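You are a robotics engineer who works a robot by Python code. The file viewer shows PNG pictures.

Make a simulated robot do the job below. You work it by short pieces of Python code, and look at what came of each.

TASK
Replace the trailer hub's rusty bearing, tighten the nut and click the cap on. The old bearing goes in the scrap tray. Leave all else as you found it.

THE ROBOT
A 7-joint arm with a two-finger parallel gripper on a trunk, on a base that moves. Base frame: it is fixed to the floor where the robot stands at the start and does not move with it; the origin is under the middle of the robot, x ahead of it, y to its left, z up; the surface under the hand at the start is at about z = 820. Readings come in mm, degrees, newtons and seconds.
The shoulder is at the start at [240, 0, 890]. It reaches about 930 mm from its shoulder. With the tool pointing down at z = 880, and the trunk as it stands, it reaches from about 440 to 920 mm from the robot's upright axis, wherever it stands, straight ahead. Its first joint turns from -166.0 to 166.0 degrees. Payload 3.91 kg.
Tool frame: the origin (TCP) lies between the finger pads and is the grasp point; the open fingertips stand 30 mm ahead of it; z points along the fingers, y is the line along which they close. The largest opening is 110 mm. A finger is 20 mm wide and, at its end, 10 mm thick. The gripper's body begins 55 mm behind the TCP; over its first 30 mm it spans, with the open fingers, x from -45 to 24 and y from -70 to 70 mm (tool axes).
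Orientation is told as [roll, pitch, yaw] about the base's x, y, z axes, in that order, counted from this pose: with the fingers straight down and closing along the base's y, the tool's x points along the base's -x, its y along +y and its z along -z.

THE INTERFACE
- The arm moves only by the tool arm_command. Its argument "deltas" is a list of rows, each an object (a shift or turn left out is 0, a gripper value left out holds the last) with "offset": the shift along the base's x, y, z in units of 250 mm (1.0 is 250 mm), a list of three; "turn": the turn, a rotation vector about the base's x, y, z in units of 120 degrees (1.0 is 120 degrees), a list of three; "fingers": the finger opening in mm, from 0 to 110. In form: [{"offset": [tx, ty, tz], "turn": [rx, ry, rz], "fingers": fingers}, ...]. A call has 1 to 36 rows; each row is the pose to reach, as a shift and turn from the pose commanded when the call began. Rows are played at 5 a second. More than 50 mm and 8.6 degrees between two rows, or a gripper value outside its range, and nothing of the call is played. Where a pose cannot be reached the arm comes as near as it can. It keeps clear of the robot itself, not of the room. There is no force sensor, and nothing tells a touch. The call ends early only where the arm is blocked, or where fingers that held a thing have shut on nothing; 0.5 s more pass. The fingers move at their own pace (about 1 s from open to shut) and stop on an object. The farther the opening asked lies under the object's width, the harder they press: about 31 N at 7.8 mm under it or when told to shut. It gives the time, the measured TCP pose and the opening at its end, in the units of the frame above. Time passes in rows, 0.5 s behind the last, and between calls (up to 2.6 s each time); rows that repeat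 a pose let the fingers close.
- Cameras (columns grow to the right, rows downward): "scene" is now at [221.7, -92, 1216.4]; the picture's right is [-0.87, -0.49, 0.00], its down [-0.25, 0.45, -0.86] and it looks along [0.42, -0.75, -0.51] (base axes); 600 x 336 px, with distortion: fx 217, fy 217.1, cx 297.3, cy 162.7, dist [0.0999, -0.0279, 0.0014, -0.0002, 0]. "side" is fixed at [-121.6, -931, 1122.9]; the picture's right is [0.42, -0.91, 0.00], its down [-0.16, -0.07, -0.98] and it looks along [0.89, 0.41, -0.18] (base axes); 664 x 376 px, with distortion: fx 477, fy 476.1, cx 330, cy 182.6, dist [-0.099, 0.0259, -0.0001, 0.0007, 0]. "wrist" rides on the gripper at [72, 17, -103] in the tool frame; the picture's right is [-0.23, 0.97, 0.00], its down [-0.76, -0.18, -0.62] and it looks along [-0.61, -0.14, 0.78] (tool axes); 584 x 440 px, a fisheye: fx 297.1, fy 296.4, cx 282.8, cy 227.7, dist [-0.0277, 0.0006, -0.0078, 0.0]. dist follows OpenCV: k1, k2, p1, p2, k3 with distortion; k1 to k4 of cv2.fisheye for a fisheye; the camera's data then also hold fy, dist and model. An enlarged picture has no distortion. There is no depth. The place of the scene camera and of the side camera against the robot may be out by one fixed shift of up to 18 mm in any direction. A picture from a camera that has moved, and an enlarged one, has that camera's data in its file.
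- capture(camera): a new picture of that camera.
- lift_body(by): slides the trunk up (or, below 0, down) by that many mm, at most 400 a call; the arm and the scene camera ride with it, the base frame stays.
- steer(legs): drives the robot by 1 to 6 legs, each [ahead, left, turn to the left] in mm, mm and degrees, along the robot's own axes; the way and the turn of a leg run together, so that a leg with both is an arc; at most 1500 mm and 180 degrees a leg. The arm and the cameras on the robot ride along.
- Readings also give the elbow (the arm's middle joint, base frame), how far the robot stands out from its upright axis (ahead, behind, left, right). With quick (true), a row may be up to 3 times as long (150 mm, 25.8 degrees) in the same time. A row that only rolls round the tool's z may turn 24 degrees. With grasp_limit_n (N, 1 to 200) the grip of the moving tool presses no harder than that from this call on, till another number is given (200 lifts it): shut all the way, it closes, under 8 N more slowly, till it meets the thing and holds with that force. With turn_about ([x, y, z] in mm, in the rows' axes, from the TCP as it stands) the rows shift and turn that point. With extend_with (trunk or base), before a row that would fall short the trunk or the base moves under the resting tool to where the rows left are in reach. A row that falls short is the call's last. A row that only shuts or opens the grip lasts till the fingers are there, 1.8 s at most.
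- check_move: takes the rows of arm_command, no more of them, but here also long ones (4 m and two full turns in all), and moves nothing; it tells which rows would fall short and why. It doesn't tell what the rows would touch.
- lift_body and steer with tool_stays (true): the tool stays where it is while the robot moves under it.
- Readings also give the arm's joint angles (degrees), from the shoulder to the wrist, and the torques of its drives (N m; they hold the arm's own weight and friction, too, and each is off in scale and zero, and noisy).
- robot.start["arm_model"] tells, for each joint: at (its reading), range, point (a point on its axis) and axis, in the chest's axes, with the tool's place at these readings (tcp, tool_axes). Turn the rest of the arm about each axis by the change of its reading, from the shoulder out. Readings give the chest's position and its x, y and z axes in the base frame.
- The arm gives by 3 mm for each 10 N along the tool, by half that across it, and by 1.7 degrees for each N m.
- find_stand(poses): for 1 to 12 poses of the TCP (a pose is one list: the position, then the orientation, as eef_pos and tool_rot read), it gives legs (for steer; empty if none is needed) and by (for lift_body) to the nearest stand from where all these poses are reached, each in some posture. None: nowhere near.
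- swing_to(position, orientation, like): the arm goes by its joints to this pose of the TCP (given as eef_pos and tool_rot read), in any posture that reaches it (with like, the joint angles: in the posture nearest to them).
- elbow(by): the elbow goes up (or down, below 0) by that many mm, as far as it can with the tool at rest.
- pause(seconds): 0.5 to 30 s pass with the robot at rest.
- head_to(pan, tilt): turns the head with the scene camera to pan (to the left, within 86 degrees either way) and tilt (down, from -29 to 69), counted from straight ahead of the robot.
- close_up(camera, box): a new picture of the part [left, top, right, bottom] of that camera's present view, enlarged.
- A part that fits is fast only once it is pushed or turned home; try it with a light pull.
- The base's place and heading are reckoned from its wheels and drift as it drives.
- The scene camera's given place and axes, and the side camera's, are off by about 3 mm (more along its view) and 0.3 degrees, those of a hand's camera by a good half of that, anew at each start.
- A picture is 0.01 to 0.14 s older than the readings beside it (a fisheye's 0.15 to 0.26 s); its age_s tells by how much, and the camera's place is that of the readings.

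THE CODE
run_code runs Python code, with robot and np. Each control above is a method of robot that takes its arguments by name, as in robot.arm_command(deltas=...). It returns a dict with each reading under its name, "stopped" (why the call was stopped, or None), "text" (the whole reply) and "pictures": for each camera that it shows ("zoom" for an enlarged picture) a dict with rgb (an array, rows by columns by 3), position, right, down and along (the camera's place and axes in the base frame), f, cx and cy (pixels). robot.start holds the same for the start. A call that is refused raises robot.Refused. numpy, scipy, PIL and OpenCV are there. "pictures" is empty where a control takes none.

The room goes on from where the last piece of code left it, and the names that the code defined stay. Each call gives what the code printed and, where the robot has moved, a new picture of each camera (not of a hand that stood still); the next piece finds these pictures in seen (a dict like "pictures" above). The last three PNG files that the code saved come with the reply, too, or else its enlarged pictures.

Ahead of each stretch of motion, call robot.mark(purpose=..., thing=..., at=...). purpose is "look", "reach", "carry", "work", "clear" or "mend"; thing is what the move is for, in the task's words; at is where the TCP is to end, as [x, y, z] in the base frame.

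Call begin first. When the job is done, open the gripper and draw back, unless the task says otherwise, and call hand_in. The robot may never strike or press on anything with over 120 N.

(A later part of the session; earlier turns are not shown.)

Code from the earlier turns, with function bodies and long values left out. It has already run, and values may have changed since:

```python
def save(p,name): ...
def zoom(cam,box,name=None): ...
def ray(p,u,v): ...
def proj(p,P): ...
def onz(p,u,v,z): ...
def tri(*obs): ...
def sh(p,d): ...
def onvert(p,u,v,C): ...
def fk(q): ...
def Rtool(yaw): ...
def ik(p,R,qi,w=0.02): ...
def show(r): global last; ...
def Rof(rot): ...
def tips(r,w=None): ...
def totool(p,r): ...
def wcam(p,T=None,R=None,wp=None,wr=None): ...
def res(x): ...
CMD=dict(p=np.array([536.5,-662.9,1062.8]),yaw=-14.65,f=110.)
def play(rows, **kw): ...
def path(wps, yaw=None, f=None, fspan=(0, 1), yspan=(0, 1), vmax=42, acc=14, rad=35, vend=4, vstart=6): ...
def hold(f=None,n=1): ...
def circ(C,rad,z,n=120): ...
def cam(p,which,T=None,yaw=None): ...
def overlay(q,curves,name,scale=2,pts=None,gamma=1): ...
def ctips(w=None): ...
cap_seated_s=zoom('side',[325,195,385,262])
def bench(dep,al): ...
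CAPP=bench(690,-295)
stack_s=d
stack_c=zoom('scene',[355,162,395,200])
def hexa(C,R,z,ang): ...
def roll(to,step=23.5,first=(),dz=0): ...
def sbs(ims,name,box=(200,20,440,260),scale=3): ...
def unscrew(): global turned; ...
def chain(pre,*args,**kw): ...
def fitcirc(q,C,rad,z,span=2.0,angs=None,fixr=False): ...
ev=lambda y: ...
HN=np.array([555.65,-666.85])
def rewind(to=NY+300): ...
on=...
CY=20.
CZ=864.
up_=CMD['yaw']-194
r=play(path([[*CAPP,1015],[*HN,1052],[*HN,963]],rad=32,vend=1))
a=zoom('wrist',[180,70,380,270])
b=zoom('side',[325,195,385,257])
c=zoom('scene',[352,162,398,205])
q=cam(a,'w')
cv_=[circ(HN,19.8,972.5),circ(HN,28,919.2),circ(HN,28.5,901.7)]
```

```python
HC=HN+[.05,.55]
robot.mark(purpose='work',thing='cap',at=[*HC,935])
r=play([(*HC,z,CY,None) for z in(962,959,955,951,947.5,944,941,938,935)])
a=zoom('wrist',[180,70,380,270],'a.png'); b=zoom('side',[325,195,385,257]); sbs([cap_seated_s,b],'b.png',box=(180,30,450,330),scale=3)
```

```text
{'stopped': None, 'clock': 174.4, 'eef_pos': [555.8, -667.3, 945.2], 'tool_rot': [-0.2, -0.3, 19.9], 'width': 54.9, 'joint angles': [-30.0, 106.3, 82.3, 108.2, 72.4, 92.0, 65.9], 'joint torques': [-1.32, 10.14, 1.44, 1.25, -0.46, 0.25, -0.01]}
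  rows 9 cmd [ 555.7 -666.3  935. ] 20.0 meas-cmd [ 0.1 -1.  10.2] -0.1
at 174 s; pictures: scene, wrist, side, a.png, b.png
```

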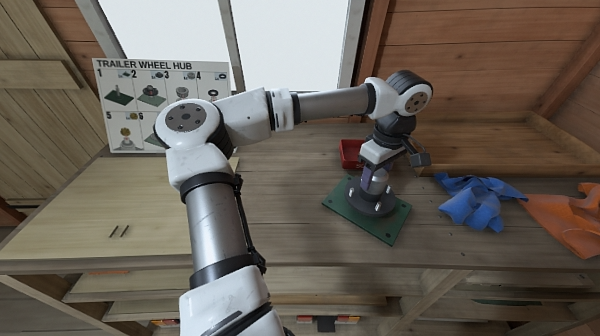

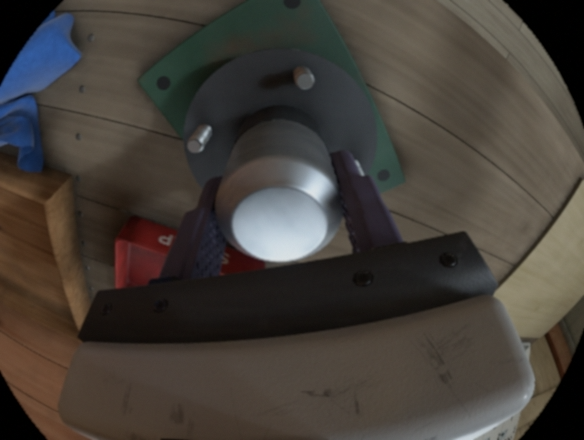

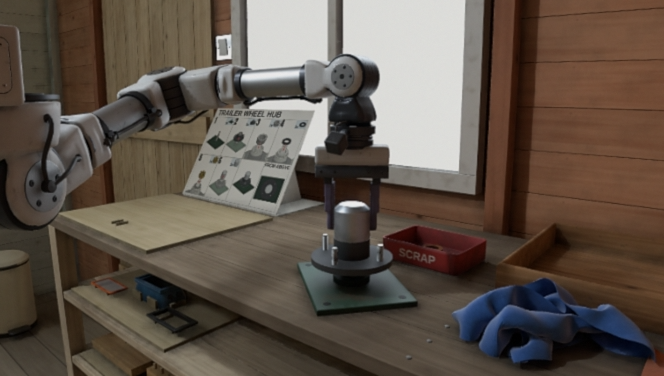

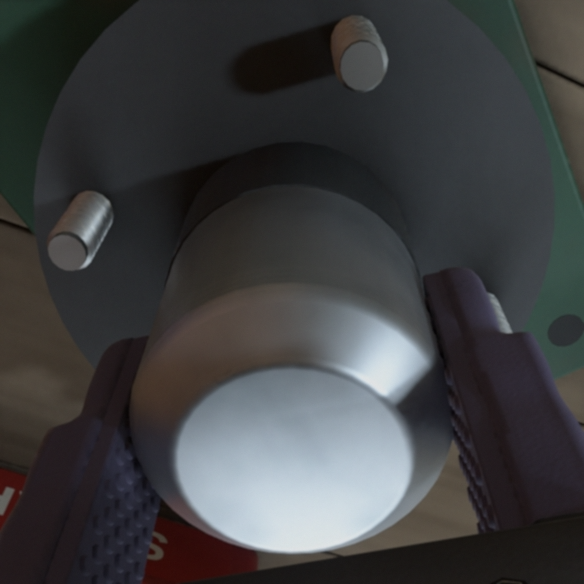

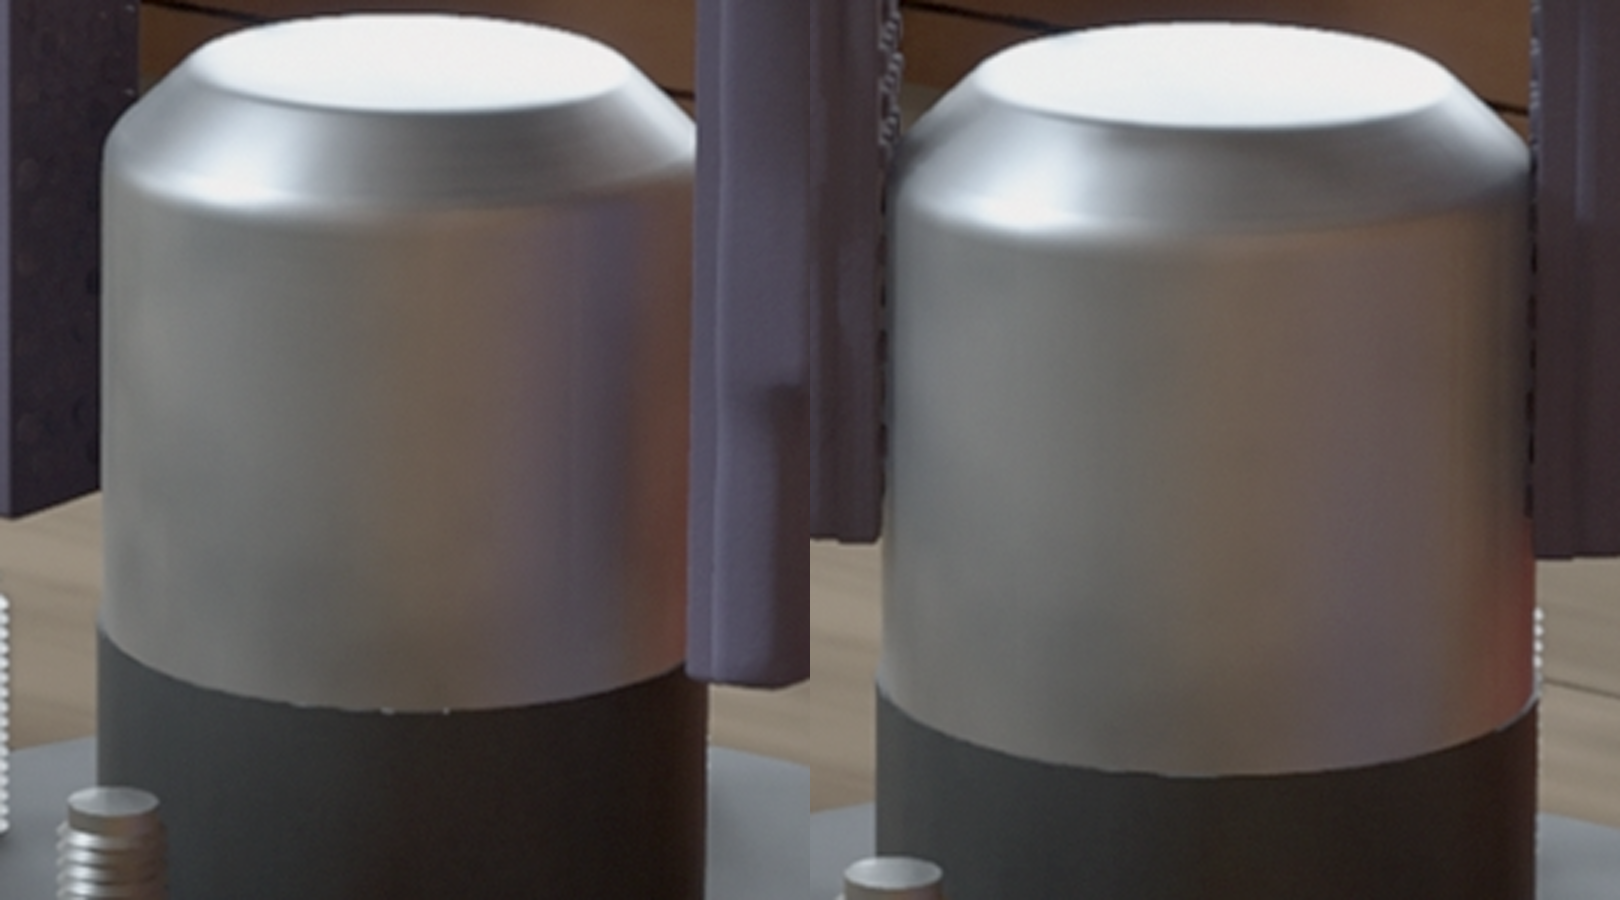

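```python
robot.mark(purpose='work',thing='cap',at=[*HC,948.8])
r=play([(*HC,z,CY,None) for z in(940,944.5,947.3,948.8)])
b=zoom('side',[325,195,385,262]); sbs([cap_seated_s,b],'b.png',box=(180,25,450,325),scale=3)
```

```text
{'stopped': None, 'clock': 175.4, 'eef_pos': [556.0, -667.2, 945.3], 'tool_rot': [-0.2, -0.2, 19.9], 'width': 54.9, 'joint angles': [-30.2, 106.4, 82.0, 108.4, 72.2, 92.0, 65.9], 'joint torques': [-1.78, 20.3, -6.44, -1.84, -0.29, 0.66, 0.01]}
  rows 4 cmd [ 555.7 -666.3  948.8] 20.0 meas-cmd [ 0.3 -0.9 -3.5] -0.1
at 175 s; pictures: scene, wrist, side, b.png
```

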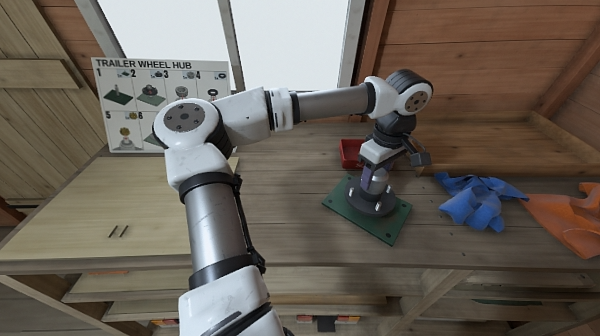

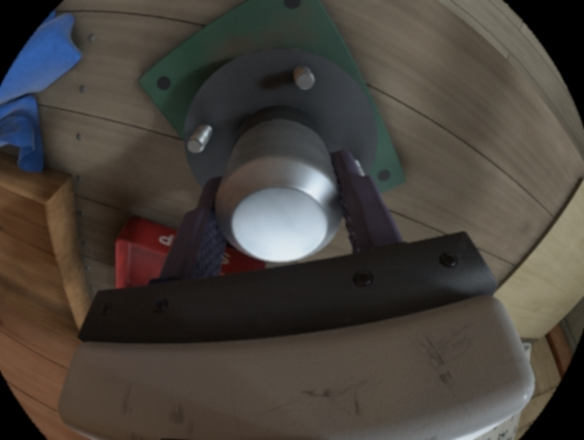

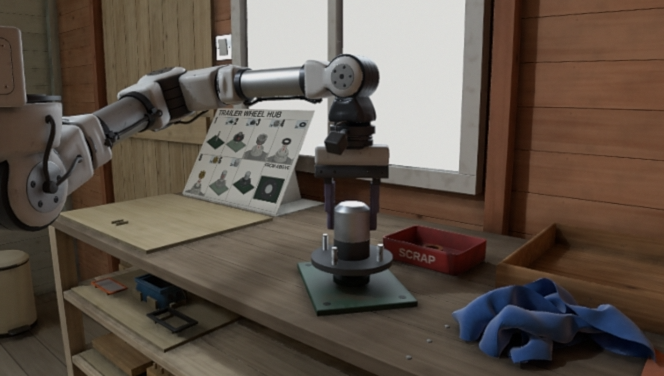

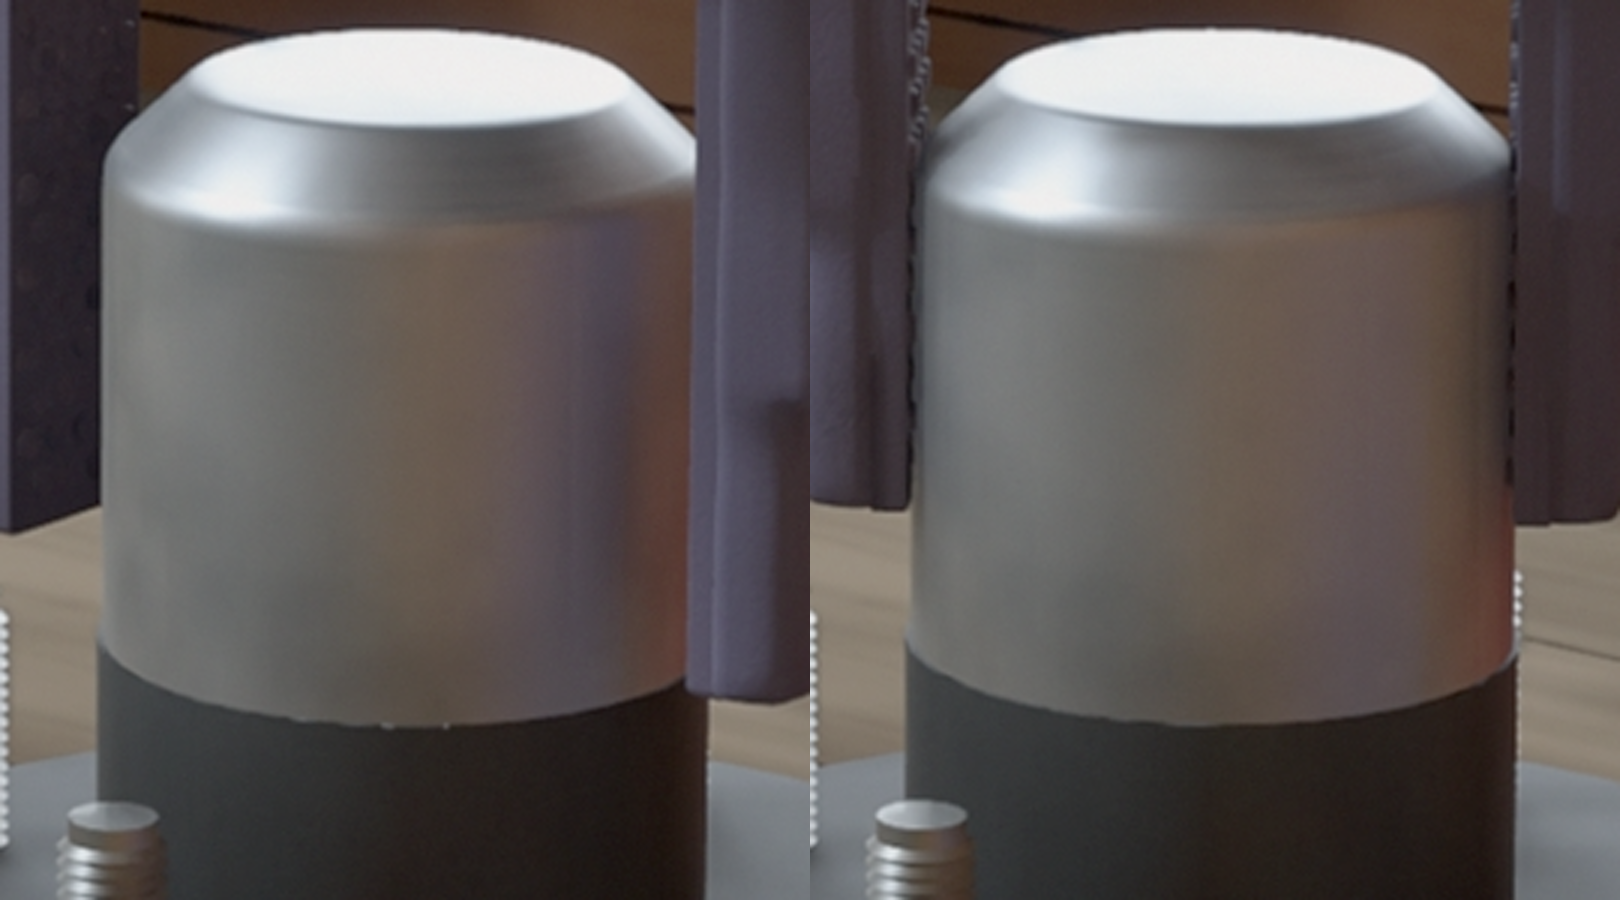

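```python
END=[545,-600,1085]
robot.mark(purpose='clear',thing='cap',at=END)
r=play(hold(85)+path([[*HC,1040],END],f=110,fspan=(.2,1),rad=30))
b=zoom('side',[325,195,385,262]); sbs([cap_seated_s,b],'b.png',box=(180,25,450,325),scale=2)
c=zoom('scene',[315,130,420,250],'c.png')
```

```text
{'stopped': None, 'clock': 178.2, 'eef_pos': [544.1, -600.9, 1085.5], 'tool_rot': [-0.3, -0.1, 19.7], 'width': 110.0, 'joint angles': [-39.9, 113.9, 65.4, 105.7, 59.5, 104.6, 70.4], 'joint torques': [-0.24, 16.64, -4.0, -2.14, -0.25, 0.13, -0.02]}
  rows 9 cmd [ 545. -600. 1085.] 20.0 meas-cmd [-0.9 -0.9  0.5] -0.3
at 178 s; pictures: scene, wrist, side, b.png, c.png
```

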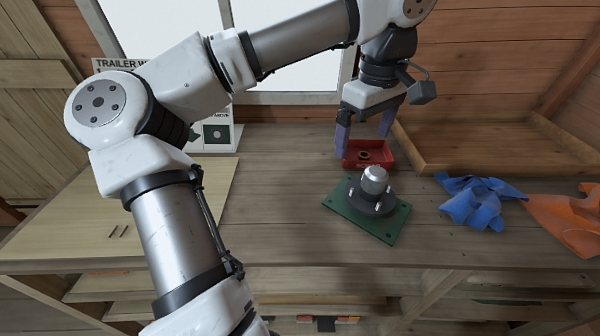

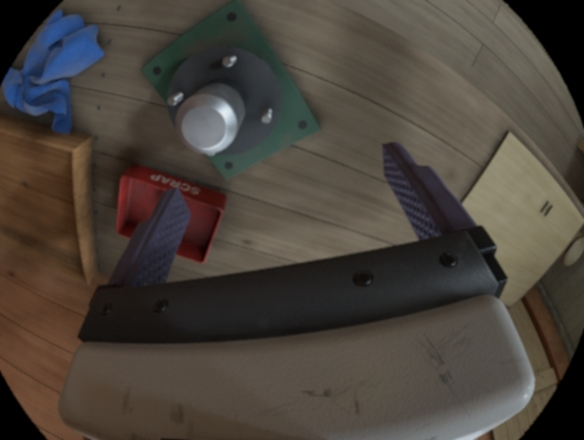

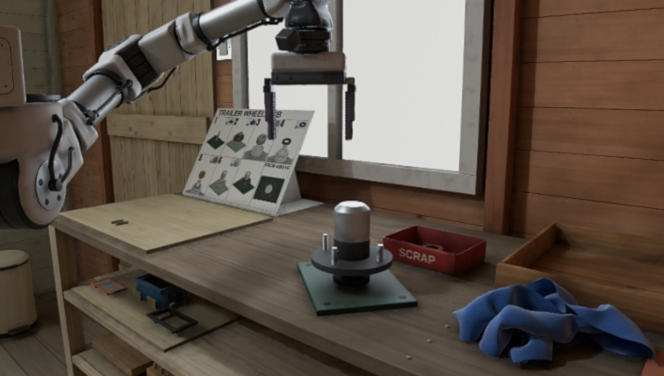

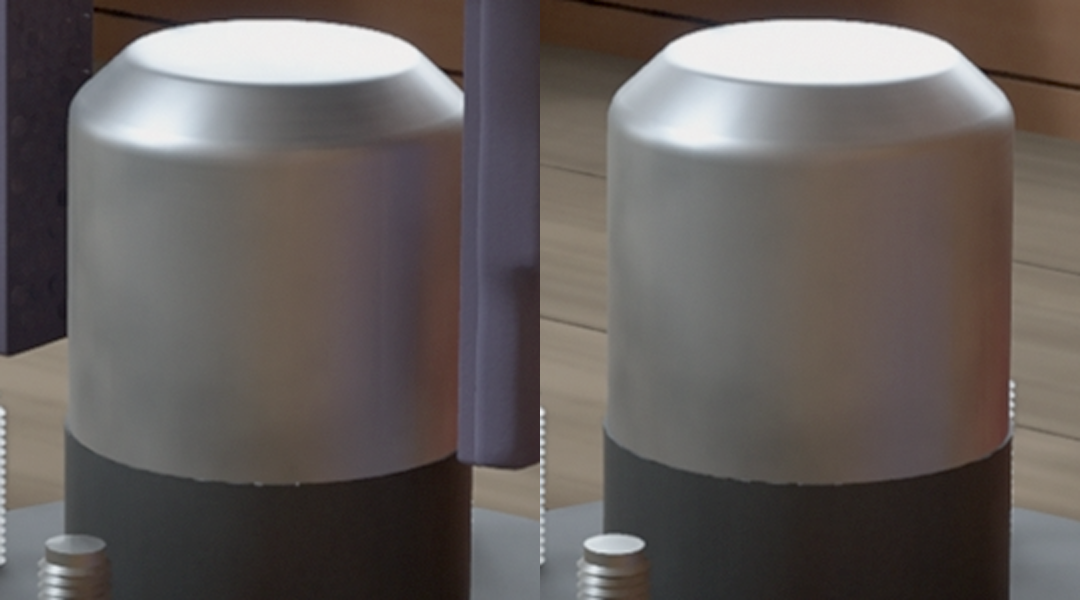

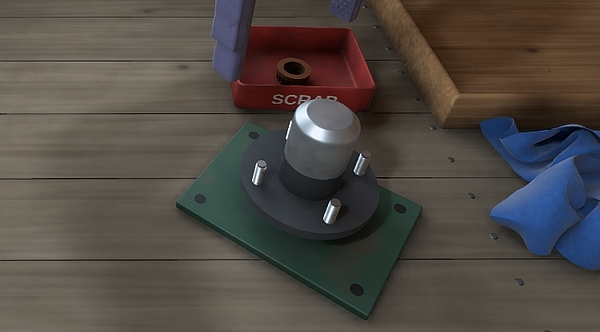

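Request:
hand_in()

```text
Handed in.
```

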